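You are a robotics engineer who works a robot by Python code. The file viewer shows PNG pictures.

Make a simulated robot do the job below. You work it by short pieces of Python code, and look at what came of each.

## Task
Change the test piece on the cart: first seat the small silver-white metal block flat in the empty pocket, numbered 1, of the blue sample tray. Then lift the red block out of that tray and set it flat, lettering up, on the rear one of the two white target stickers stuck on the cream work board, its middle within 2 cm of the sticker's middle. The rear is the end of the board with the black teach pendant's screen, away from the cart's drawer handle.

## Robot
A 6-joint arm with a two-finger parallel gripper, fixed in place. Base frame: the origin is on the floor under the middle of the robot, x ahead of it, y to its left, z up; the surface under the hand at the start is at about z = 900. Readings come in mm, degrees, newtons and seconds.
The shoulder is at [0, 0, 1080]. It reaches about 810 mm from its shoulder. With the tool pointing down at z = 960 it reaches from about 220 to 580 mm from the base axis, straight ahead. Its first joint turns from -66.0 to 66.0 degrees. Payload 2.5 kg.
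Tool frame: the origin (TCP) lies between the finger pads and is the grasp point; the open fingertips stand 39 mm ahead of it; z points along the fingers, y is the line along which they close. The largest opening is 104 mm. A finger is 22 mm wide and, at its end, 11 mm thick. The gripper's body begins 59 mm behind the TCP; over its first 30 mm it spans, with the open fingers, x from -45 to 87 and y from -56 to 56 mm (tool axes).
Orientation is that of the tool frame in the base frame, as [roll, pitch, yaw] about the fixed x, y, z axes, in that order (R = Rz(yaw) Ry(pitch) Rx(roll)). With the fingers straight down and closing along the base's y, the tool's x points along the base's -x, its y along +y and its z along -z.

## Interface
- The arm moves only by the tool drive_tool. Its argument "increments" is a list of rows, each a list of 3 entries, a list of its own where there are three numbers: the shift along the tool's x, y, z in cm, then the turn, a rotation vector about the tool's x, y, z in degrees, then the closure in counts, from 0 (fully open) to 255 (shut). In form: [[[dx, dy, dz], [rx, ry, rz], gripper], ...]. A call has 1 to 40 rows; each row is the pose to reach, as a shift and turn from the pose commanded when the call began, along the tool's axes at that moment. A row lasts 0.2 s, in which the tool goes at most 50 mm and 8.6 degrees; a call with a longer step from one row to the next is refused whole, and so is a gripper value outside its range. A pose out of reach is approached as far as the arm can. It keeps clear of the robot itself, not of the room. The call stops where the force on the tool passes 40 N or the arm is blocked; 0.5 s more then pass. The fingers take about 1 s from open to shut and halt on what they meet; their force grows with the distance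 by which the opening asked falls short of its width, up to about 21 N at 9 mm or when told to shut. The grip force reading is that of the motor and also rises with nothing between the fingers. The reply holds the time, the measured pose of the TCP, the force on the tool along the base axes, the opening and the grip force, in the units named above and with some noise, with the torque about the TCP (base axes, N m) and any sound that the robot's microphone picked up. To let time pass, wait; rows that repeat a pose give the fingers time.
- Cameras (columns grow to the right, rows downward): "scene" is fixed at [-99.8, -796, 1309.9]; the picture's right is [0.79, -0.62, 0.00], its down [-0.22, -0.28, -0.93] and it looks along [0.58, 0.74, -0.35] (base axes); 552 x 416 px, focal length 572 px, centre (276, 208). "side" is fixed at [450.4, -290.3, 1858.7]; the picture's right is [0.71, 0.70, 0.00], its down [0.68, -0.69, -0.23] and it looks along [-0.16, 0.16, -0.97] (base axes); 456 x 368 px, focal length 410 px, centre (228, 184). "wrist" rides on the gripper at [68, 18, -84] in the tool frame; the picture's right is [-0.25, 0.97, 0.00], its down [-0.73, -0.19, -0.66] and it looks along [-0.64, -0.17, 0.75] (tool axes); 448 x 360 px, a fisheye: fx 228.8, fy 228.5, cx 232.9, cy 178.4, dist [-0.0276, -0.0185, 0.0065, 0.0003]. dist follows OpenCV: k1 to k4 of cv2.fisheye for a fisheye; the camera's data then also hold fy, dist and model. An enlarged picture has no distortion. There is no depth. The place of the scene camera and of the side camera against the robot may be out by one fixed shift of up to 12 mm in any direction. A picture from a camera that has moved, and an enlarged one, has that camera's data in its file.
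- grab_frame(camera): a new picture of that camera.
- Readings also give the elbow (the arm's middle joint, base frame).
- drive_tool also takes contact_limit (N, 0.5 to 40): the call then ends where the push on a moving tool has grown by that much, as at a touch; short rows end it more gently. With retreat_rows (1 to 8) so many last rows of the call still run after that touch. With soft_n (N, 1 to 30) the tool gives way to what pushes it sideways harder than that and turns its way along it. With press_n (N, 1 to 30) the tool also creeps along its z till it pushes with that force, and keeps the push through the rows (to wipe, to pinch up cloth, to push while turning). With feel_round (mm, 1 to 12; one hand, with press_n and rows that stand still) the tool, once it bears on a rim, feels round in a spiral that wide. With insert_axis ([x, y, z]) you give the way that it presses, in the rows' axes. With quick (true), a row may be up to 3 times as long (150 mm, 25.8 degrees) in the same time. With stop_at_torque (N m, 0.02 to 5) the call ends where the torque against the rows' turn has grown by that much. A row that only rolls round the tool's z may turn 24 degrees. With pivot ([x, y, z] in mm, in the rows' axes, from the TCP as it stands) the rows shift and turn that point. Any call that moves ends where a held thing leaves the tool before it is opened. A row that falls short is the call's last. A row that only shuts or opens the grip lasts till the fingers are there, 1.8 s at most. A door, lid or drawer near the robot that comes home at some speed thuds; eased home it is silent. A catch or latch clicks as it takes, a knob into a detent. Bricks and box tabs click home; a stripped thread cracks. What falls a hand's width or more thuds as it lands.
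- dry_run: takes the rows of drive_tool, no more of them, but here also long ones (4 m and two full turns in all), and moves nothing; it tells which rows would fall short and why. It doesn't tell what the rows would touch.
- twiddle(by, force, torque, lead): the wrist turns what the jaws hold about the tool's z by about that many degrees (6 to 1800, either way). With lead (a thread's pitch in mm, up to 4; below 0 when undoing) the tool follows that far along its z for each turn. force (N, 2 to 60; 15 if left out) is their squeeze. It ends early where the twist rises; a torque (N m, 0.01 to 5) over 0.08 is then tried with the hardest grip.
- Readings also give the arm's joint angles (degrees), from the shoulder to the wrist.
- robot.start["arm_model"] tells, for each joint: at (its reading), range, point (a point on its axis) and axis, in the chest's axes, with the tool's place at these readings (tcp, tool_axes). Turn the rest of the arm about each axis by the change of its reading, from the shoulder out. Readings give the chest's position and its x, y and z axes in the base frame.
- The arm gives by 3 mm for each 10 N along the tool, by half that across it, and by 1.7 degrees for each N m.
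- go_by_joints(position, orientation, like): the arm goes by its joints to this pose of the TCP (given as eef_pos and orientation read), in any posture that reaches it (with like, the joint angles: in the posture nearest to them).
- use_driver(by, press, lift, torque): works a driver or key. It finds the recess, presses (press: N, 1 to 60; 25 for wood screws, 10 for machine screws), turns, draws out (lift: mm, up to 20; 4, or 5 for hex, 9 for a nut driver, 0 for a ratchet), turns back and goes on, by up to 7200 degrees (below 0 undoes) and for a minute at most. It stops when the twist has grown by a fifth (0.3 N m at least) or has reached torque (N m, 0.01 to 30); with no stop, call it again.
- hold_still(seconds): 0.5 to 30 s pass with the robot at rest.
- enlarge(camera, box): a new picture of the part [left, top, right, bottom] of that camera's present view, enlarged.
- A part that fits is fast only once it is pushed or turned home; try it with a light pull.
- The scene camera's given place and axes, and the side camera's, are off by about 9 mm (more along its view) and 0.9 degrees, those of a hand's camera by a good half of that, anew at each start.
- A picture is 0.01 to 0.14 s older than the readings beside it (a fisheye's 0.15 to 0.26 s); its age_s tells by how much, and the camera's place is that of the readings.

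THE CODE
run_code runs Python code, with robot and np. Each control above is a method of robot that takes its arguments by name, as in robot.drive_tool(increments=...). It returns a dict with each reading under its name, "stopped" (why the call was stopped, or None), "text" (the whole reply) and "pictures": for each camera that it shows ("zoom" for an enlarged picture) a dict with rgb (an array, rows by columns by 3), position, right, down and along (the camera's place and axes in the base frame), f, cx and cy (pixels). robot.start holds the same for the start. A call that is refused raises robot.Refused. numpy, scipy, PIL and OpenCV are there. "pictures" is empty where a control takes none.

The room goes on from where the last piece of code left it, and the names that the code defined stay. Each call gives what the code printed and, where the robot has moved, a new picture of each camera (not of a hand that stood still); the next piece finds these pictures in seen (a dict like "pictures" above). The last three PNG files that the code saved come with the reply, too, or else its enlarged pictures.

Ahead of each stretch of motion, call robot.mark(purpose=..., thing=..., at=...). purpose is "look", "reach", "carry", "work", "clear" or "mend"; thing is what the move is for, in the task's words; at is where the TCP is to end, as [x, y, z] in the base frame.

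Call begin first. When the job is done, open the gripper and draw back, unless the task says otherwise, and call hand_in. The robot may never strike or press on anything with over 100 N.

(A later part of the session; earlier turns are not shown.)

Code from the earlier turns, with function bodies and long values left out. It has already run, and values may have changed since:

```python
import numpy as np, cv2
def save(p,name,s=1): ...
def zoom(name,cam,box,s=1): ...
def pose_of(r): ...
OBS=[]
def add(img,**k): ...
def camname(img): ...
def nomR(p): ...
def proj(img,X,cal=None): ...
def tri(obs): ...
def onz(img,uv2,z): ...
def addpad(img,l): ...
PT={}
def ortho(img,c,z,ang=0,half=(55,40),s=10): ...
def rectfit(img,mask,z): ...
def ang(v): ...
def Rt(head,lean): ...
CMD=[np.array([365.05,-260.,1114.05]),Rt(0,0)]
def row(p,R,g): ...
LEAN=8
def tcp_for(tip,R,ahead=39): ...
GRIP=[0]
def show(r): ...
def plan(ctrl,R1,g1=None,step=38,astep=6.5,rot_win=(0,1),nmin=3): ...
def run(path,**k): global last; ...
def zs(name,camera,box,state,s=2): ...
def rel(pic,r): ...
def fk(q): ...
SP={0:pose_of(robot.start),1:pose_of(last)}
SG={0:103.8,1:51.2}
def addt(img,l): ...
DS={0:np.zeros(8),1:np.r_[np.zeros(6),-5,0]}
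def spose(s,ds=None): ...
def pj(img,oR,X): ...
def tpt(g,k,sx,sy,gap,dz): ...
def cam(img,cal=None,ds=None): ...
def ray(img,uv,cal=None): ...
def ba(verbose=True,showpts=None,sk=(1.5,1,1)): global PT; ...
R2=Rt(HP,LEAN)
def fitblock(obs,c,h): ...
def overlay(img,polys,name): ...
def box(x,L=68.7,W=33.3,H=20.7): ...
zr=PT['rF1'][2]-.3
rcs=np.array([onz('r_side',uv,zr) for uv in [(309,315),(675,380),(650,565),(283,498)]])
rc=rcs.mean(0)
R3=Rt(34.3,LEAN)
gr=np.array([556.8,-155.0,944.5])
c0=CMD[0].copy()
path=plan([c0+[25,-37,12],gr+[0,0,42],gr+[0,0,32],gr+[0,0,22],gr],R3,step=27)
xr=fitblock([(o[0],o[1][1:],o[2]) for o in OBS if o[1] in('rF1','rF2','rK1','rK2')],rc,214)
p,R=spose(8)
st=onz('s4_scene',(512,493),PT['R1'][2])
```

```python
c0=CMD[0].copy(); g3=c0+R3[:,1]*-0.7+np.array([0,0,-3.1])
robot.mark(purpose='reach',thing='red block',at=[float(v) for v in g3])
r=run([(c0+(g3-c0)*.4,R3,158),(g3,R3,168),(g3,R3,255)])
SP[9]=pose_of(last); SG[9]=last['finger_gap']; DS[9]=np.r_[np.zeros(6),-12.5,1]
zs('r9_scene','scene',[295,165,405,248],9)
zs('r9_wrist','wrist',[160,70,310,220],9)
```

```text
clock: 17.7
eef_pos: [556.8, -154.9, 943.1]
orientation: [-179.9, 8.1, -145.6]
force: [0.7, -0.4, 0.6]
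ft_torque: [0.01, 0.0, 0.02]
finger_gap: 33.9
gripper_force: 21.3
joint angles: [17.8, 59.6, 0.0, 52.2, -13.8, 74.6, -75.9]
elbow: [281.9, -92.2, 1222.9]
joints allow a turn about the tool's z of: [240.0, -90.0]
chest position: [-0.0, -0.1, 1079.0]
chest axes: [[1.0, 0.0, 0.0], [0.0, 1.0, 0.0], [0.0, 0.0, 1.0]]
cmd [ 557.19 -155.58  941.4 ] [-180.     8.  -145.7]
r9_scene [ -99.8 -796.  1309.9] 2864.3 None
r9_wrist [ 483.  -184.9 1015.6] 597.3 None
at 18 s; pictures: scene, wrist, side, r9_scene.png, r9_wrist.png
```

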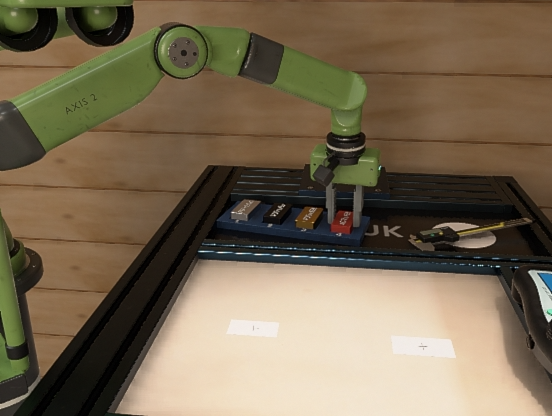

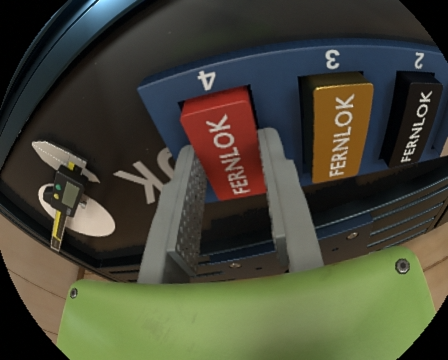

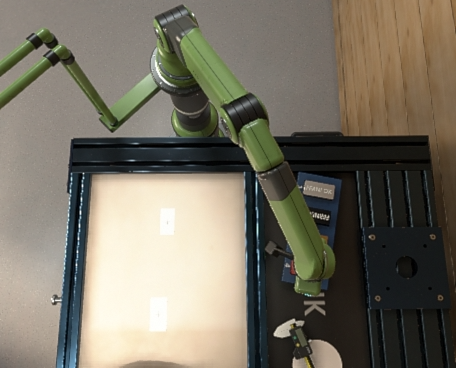

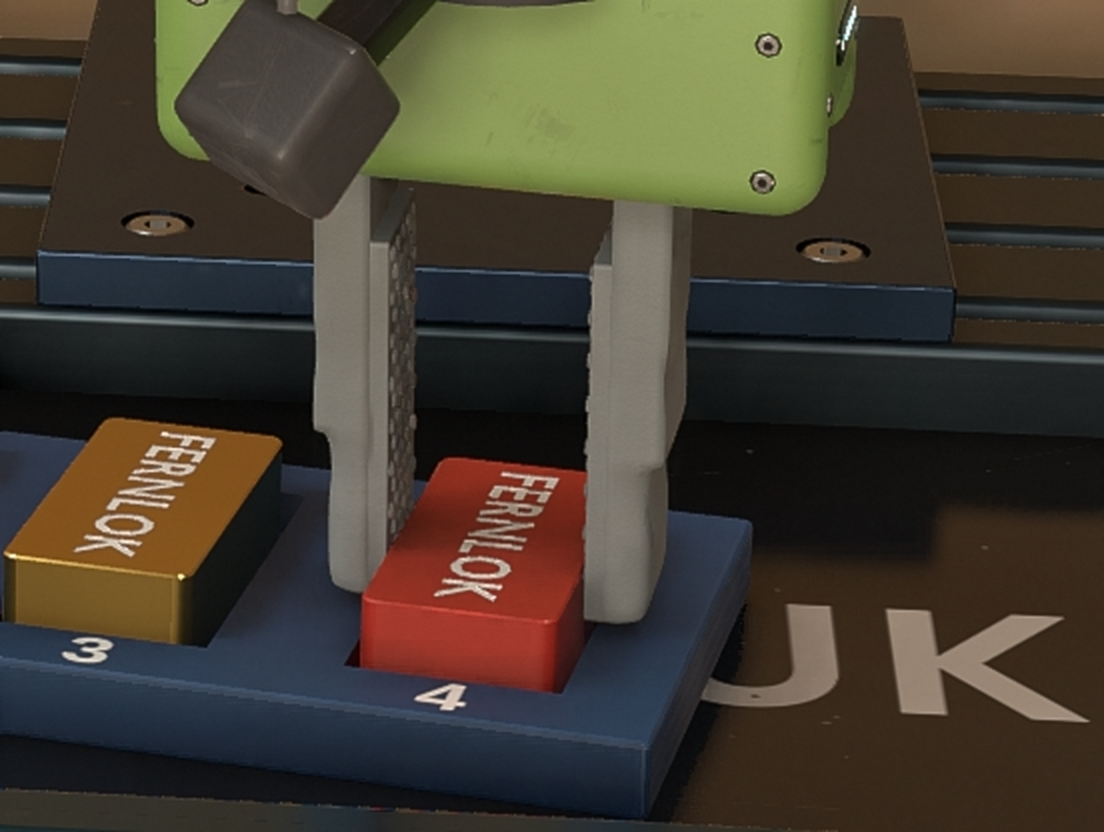

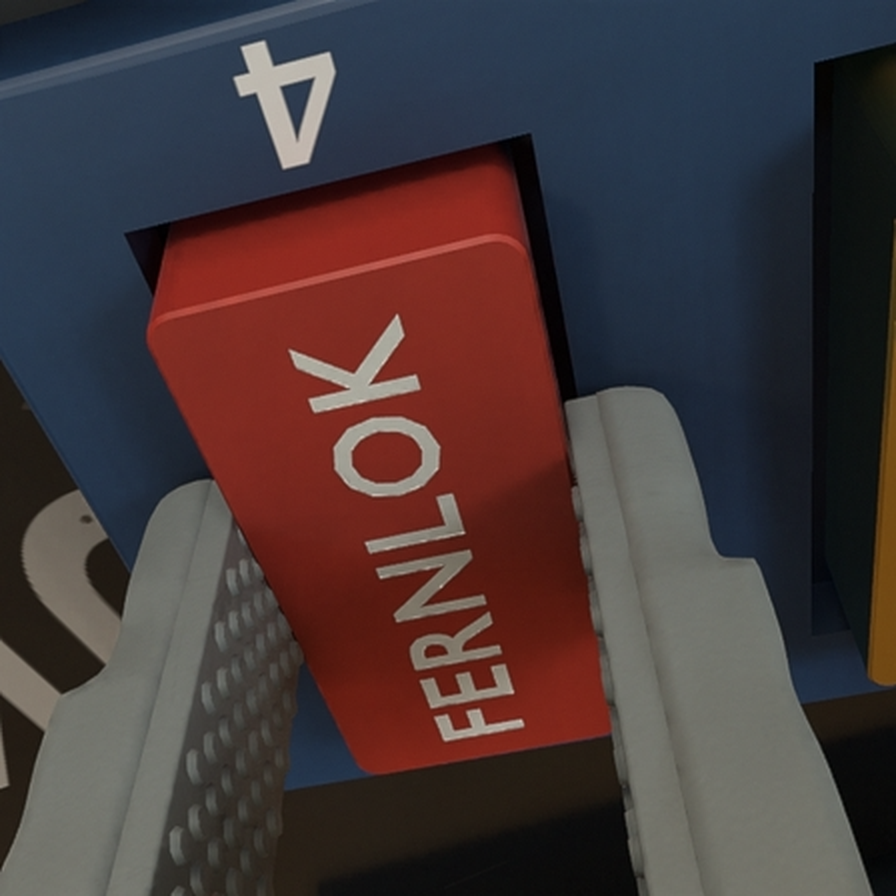

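```python
c0=CMD[0].copy(); R4=Rt(-45,LEAN+.2); hs=np.array([387.6,-457.9,945.])
path=plan([c0+[0,0,30],c0+[0,0,55],c0+[0,0,85],hs+[0,0,85],hs+[0,0,45],hs],R4,step=32,rot_win=(.07,.93))
print(len(path),[(q[0]-c0).round(1) for q in path],robot.dry_run(increments=[row(*q) for q in path])['text'])
P=np.array([q[0]-c0 for q in path[:5]]); lat=np.interp(11,P[:,2],np.linalg.norm(P[:,:2],axis=1)); print(lat); assert lat<1.6
robot.mark(purpose='carry',thing='red block',at=[387.6,-457.9,938.])
path[:2]=[(np.r_[c0[:2],q[0][2]],R3,255) for q in path[:2]]
r=run(path)
SP[10]=pose_of(last); SG[10]=last['finger_gap']; DS[10]=np.r_[np.zeros(6),-12.5,1]
zs('r10_scene','scene',[380,300,472,370],10)
zs('r10_wrist','wrist',[160,70,310,220],10)
```

```text
20 [array([-0. , -0. ,  2.6]), array([-0. , -0. , 10.4]), array([-0.7, -1.2, 23.1]), array([-4.9, -8.7, 38.6]), array([-14.5, -25.8,  50.8]), array([-27.5, -49. ,  59. ]), array([-41.3, -73.6,  64.1]), array([-55.3, -98.5,  67.2]), array([ -69.3, -123.5,   68.8]), array([ -83.3, -148.6,   69.3]), array([ -97.4, -173.6,   68.6]), array([-111.4, -198.6,   66.7]), array([-125.4, -223.5,   63.4]), array([-139.2, -248.1,   58.2]), array([-152.2, -271.3,   50.2]), array([-162.1, -289. ,   39.4]), array([-167.8, -299.1,   26. ]), array([-169.4, -302. ,   13.7]), array([-169.6, -302.3,    6.1]), array([-169.6, -302.3,    3.6])] every row is in reach
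0.12142368179098062
clock: 22.0
eef_pos: [388.1, -458.8, 945.4]
orientation: [179.8, 8.0, 134.7]
force: [-0.7, 0.4, -0.6]
ft_torque: [-0.03, -0.02, 0.0]
finger_gap: 33.9
gripper_force: 21.1
joint angles: [50.0, 62.8, 0.0, 44.5, -20.7, 76.4, -26.7]
elbow: [197.6, -234.5, 1210.2]
joints allow a turn about the tool's z of: [200.0, -140.0]
chest position: [-0.0, -0.1, 1079.0]
chest axes: [[1.0, 0.0, 0.0], [0.0, 1.0, 0.0], [0.0, 0.0, 1.0]]
cmd [ 387.6 -457.9  945. ] [180.    8.2 135. ]
r10_scene [ -99.8 -796.  1309.9] 3396.2 None
r10_wrist [ 345.7 -391.4 1018.6] 597.3 None
at 22 s; pictures: scene, wrist, side, r10_scene.png, r10_wrist.png
```

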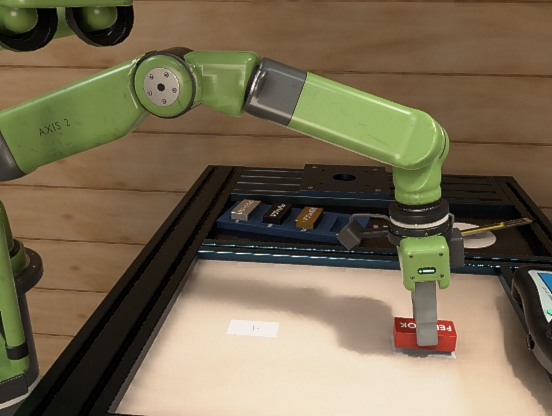

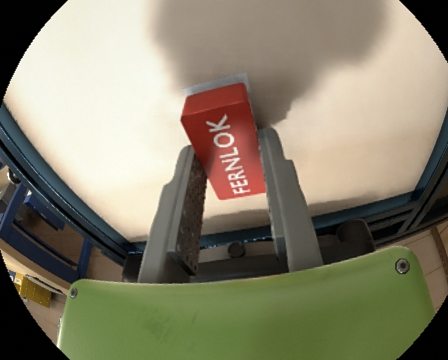

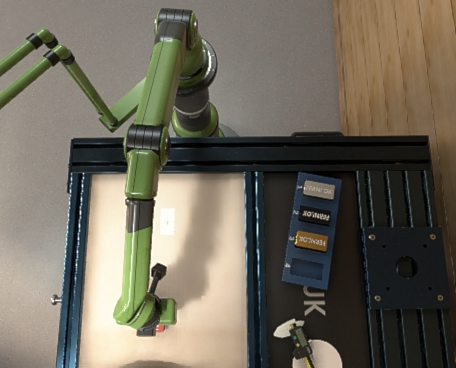

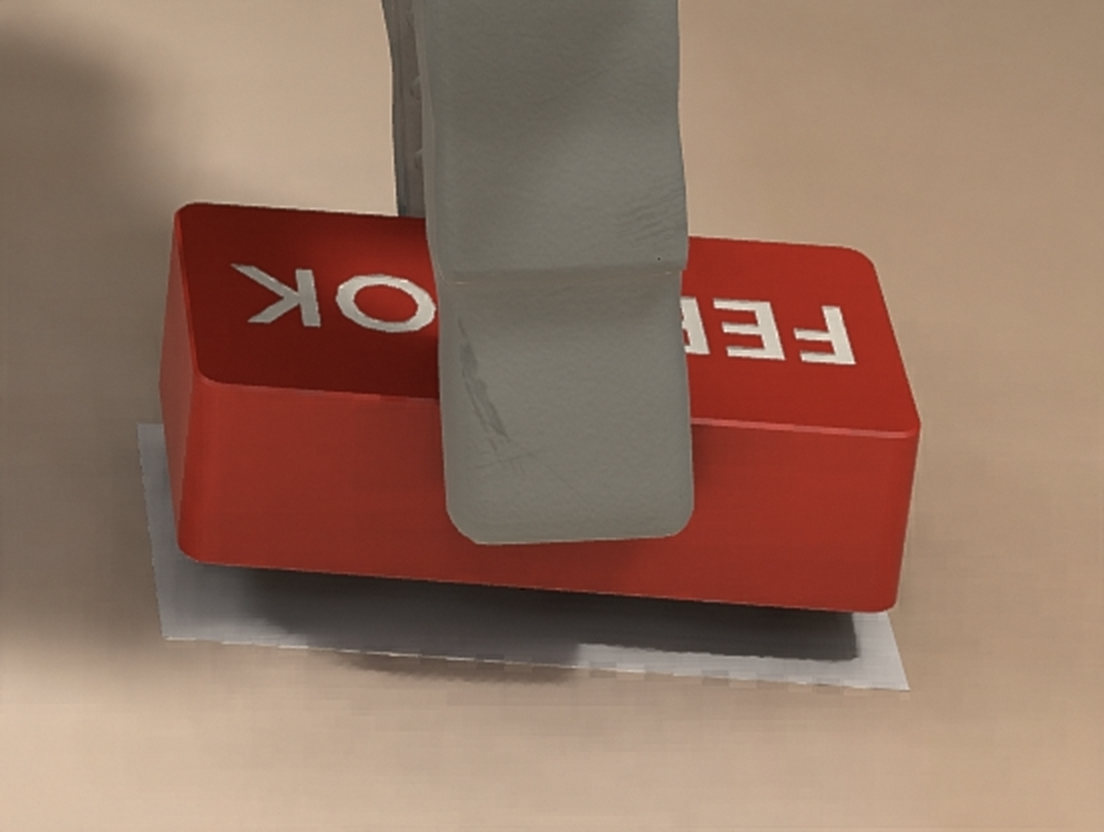

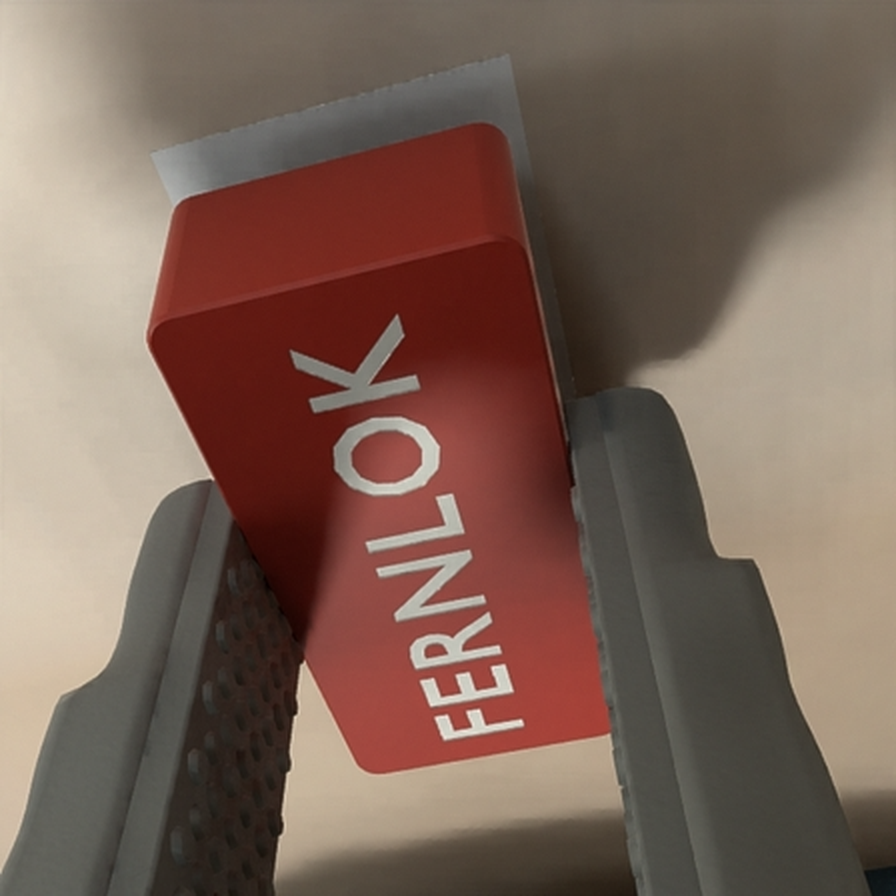

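```python
c0=CMD[0].copy()
r=run([(c0+[0,0,-d],R4,255) for d in (2.5,4.7,6.2,7.3,8.3,9.3,10.3)],contact_limit=3.5)
zs('r11_scene','scene',[380,300,472,370],10)
```

```text
clock: 24.0
eef_pos: [388.3, -457.2, 938.9]
orientation: [-180.0, 8.1, 134.8]
force: [0.3, -0.1, 1.1]
ft_torque: [-0.02, -0.03, 0.0]
finger_gap: 33.9
gripper_force: 20.0
joint angles: [50.0, 63.0, 0.0, 45.5, -20.1, 74.8, -26.1]
elbow: [194.2, -235.4, 1206.0]
joints allow a turn about the tool's z of: [190.0, -140.0]
chest position: [-0.0, -0.1, 1079.0]
chest axes: [[1.0, 0.0, 0.0], [0.0, 1.0, 0.0], [0.0, 0.0, 1.0]]
stopped in row 7: the force on the tool changed by as much as was asked; the commanded pose now lies on the row's line, as far along as the tool got
cmd [ 388.3 -457.2  938.9] [180.    8.1 134.8]
r11_scene [ -99.8 -796.  1309.9] 3396.2 None
at 24 s; pictures: scene, wrist, side, r11_scene.png
```

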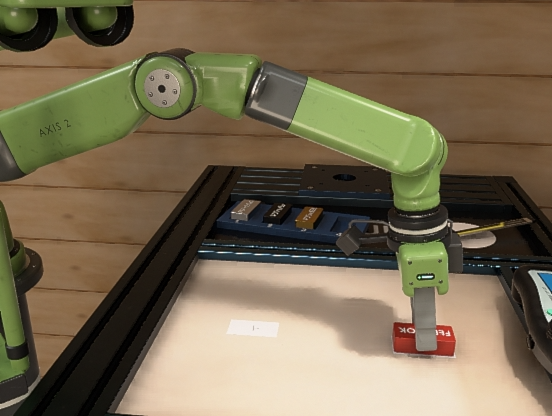

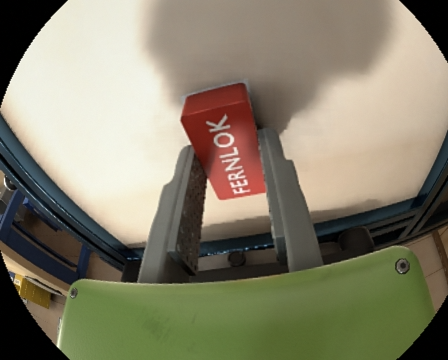

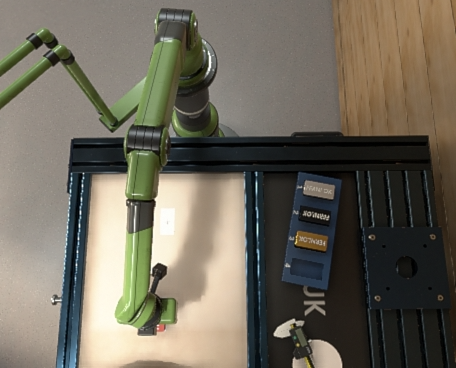

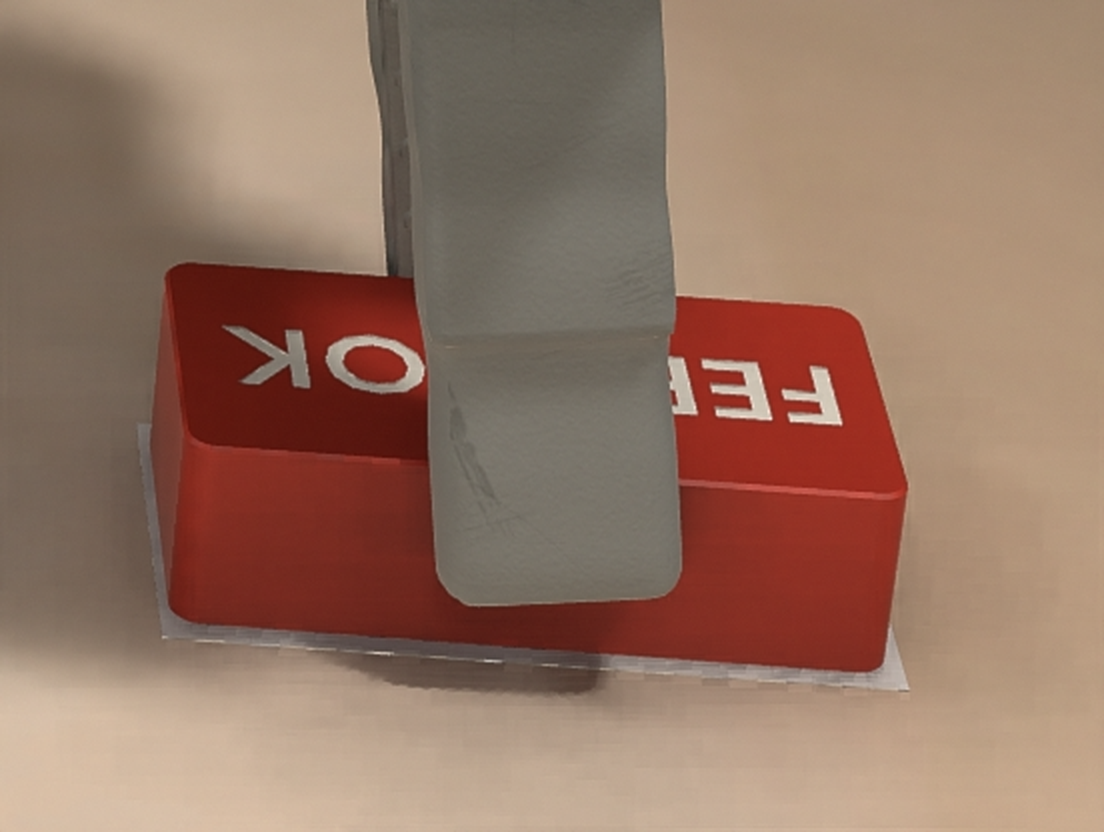

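```python
CMD[:]=[np.array([387.6,-457.9,938.]),R4]; c0=CMD[0].copy()
end=c0+[-35,38,125]
GRIP[0]=140
path=[(c0,R4,140)]+plan([c0+[-4,4,65],end],R4,0,step=32)
print(robot.dry_run(increments=[row(*q) for q in path])['text'])
robot.mark(purpose='clear',thing='red block',at=[float(v) for v in end])
r=run(path)
SP[11]=pose_of(last); SG[11]=last['finger_gap']; DS[11]=np.zeros(8)
zs('e1_scene','scene',[380,300,472,370],11)
zs('e2_scene','scene',[210,170,380,280],11)
zs('e3_side','side',[245,165,385,295],11)
```

```text
every row is in reach
clock: 26.0
eef_pos: [350.3, -420.0, 1064.6]
orientation: [-180.0, 8.3, 134.9]
force: [-1.1, -0.3, 0.6]
ft_torque: [0.01, -0.01, 0.02]
finger_gap: 103.7
gripper_force: 0.1
joint angles: [50.4, 43.7, 0.0, 58.3, -22.9, 82.6, -29.3]
elbow: [158.5, -190.3, 1301.0]
joints allow a turn about the tool's z of: [200.0, -140.0]
chest position: [-0.0, -0.1, 1079.0]
chest axes: [[1.0, 0.0, 0.0], [0.0, 1.0, 0.0], [0.0, 0.0, 1.0]]
cmd [ 352.6 -419.9 1063. ] [180.    8.2 135. ]
e1_scene [ -99.8 -796.  1309.9] 3396.2 None
e2_scene [ -99.8 -796.  1309.9] 1855.6 None
e3_side [ 450.4 -290.3 1858.7] 1160.1 None
at 26 s; pictures: scene, wrist, side, e1_scene.png, e2_scene.png, e3_side.png
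```

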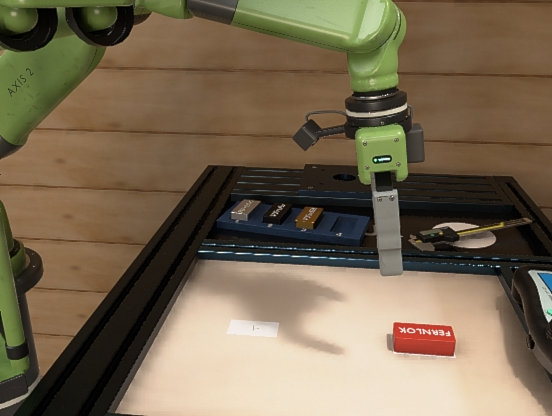

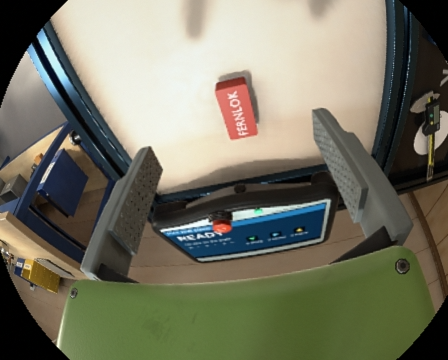

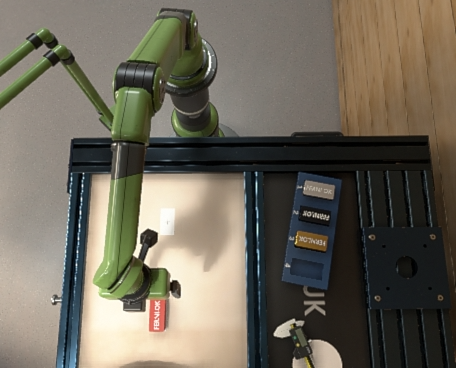

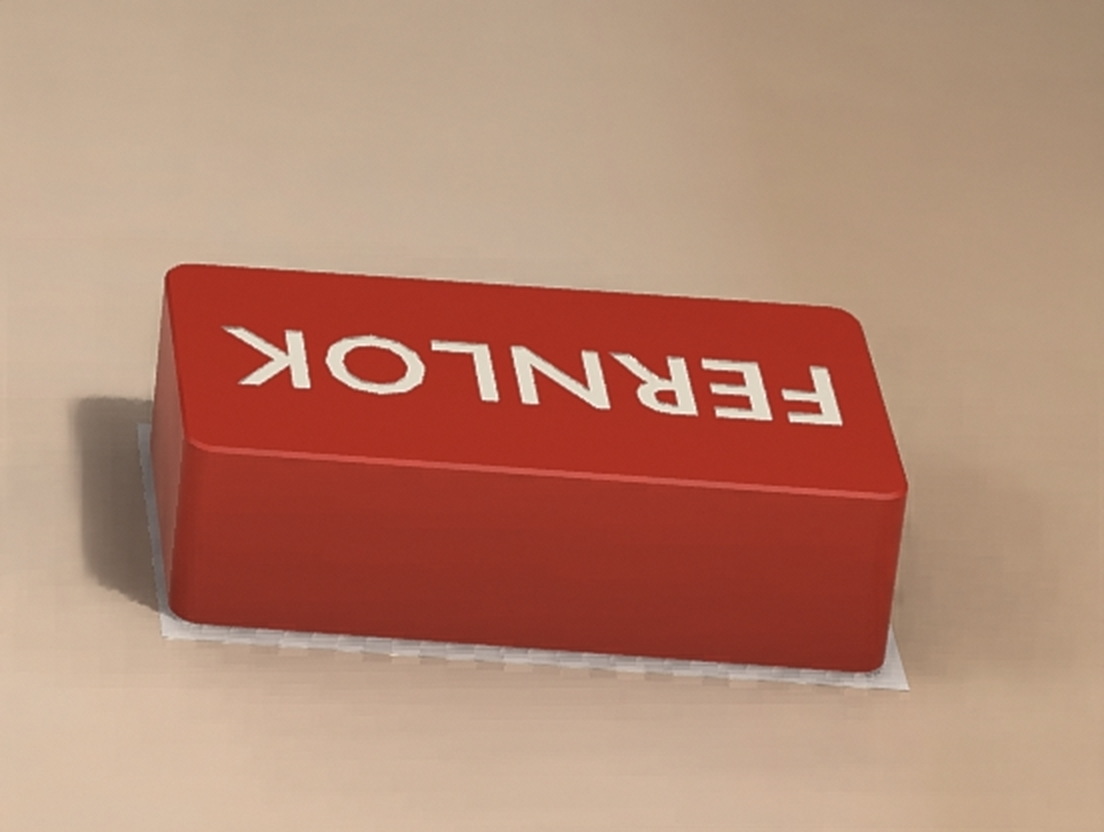

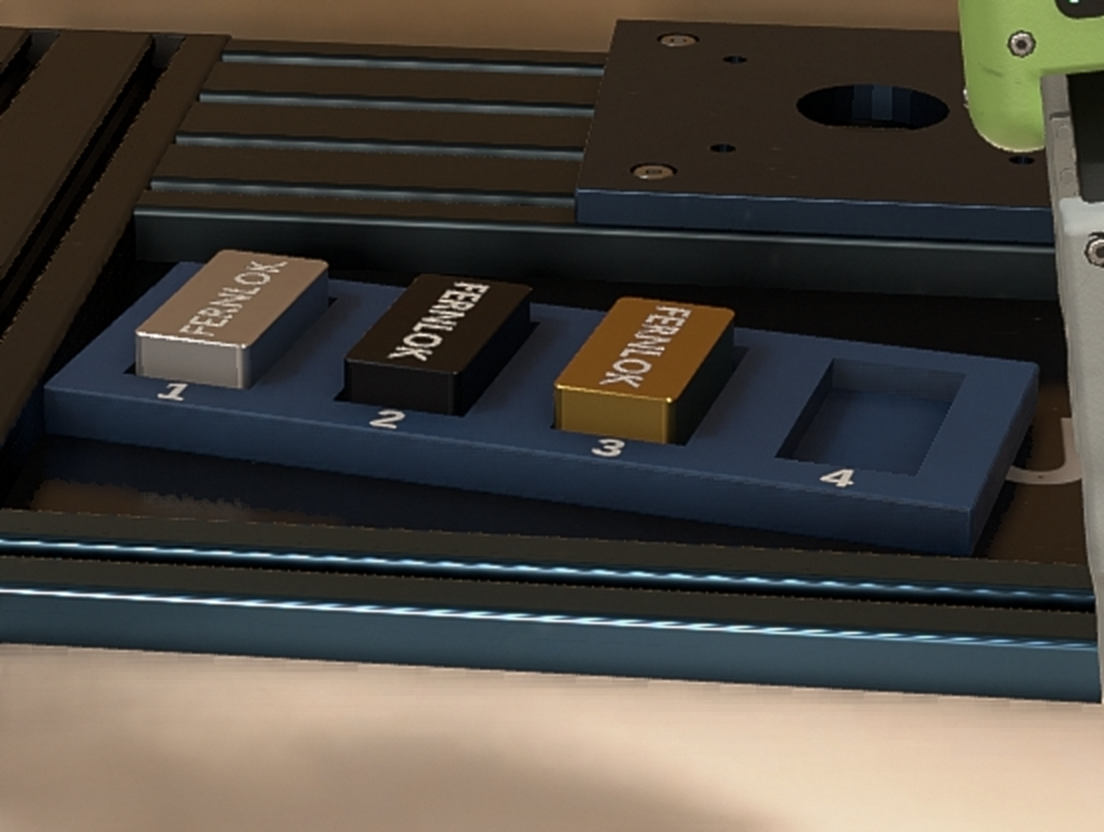

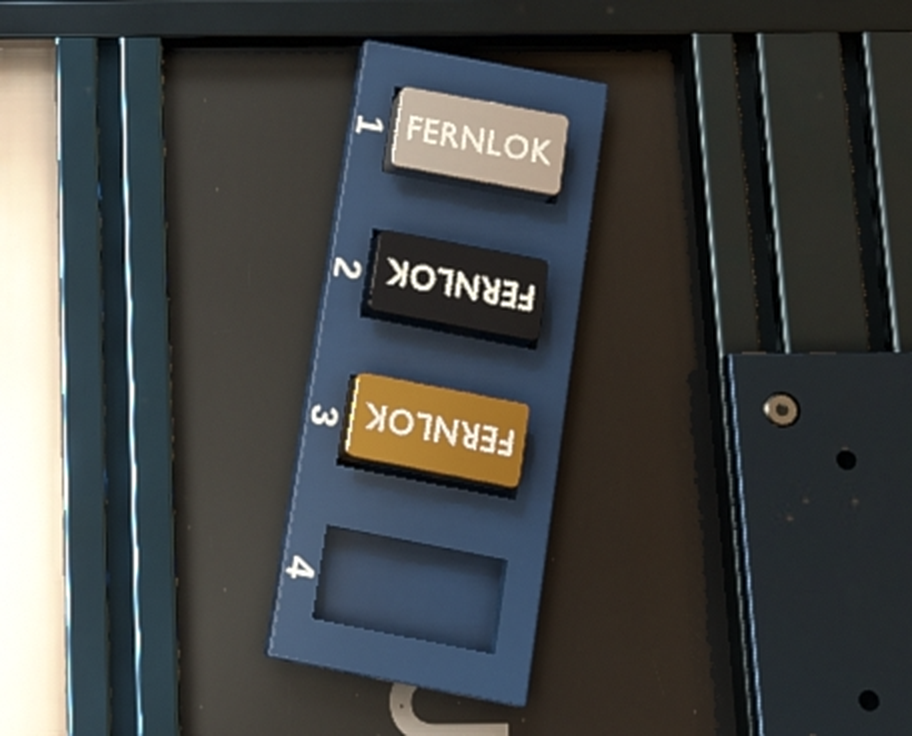

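```python
c=np.mean([onz('e1_scene',uv,PT['bF1'][2]-.3) for uv in [(165,263),(856,309),(911,497),(187,447)]],0)
print(c,st,np.linalg.norm((c-st)[:2]))
```

```text
[ 390.54 -458.79  920.11] [ 390.48 -459.37  899.47] 0.5849272577955688
at 26 s; pictures: none, as the robot has not moved
```

Request:
hand_in()

```text
Handed in.
```

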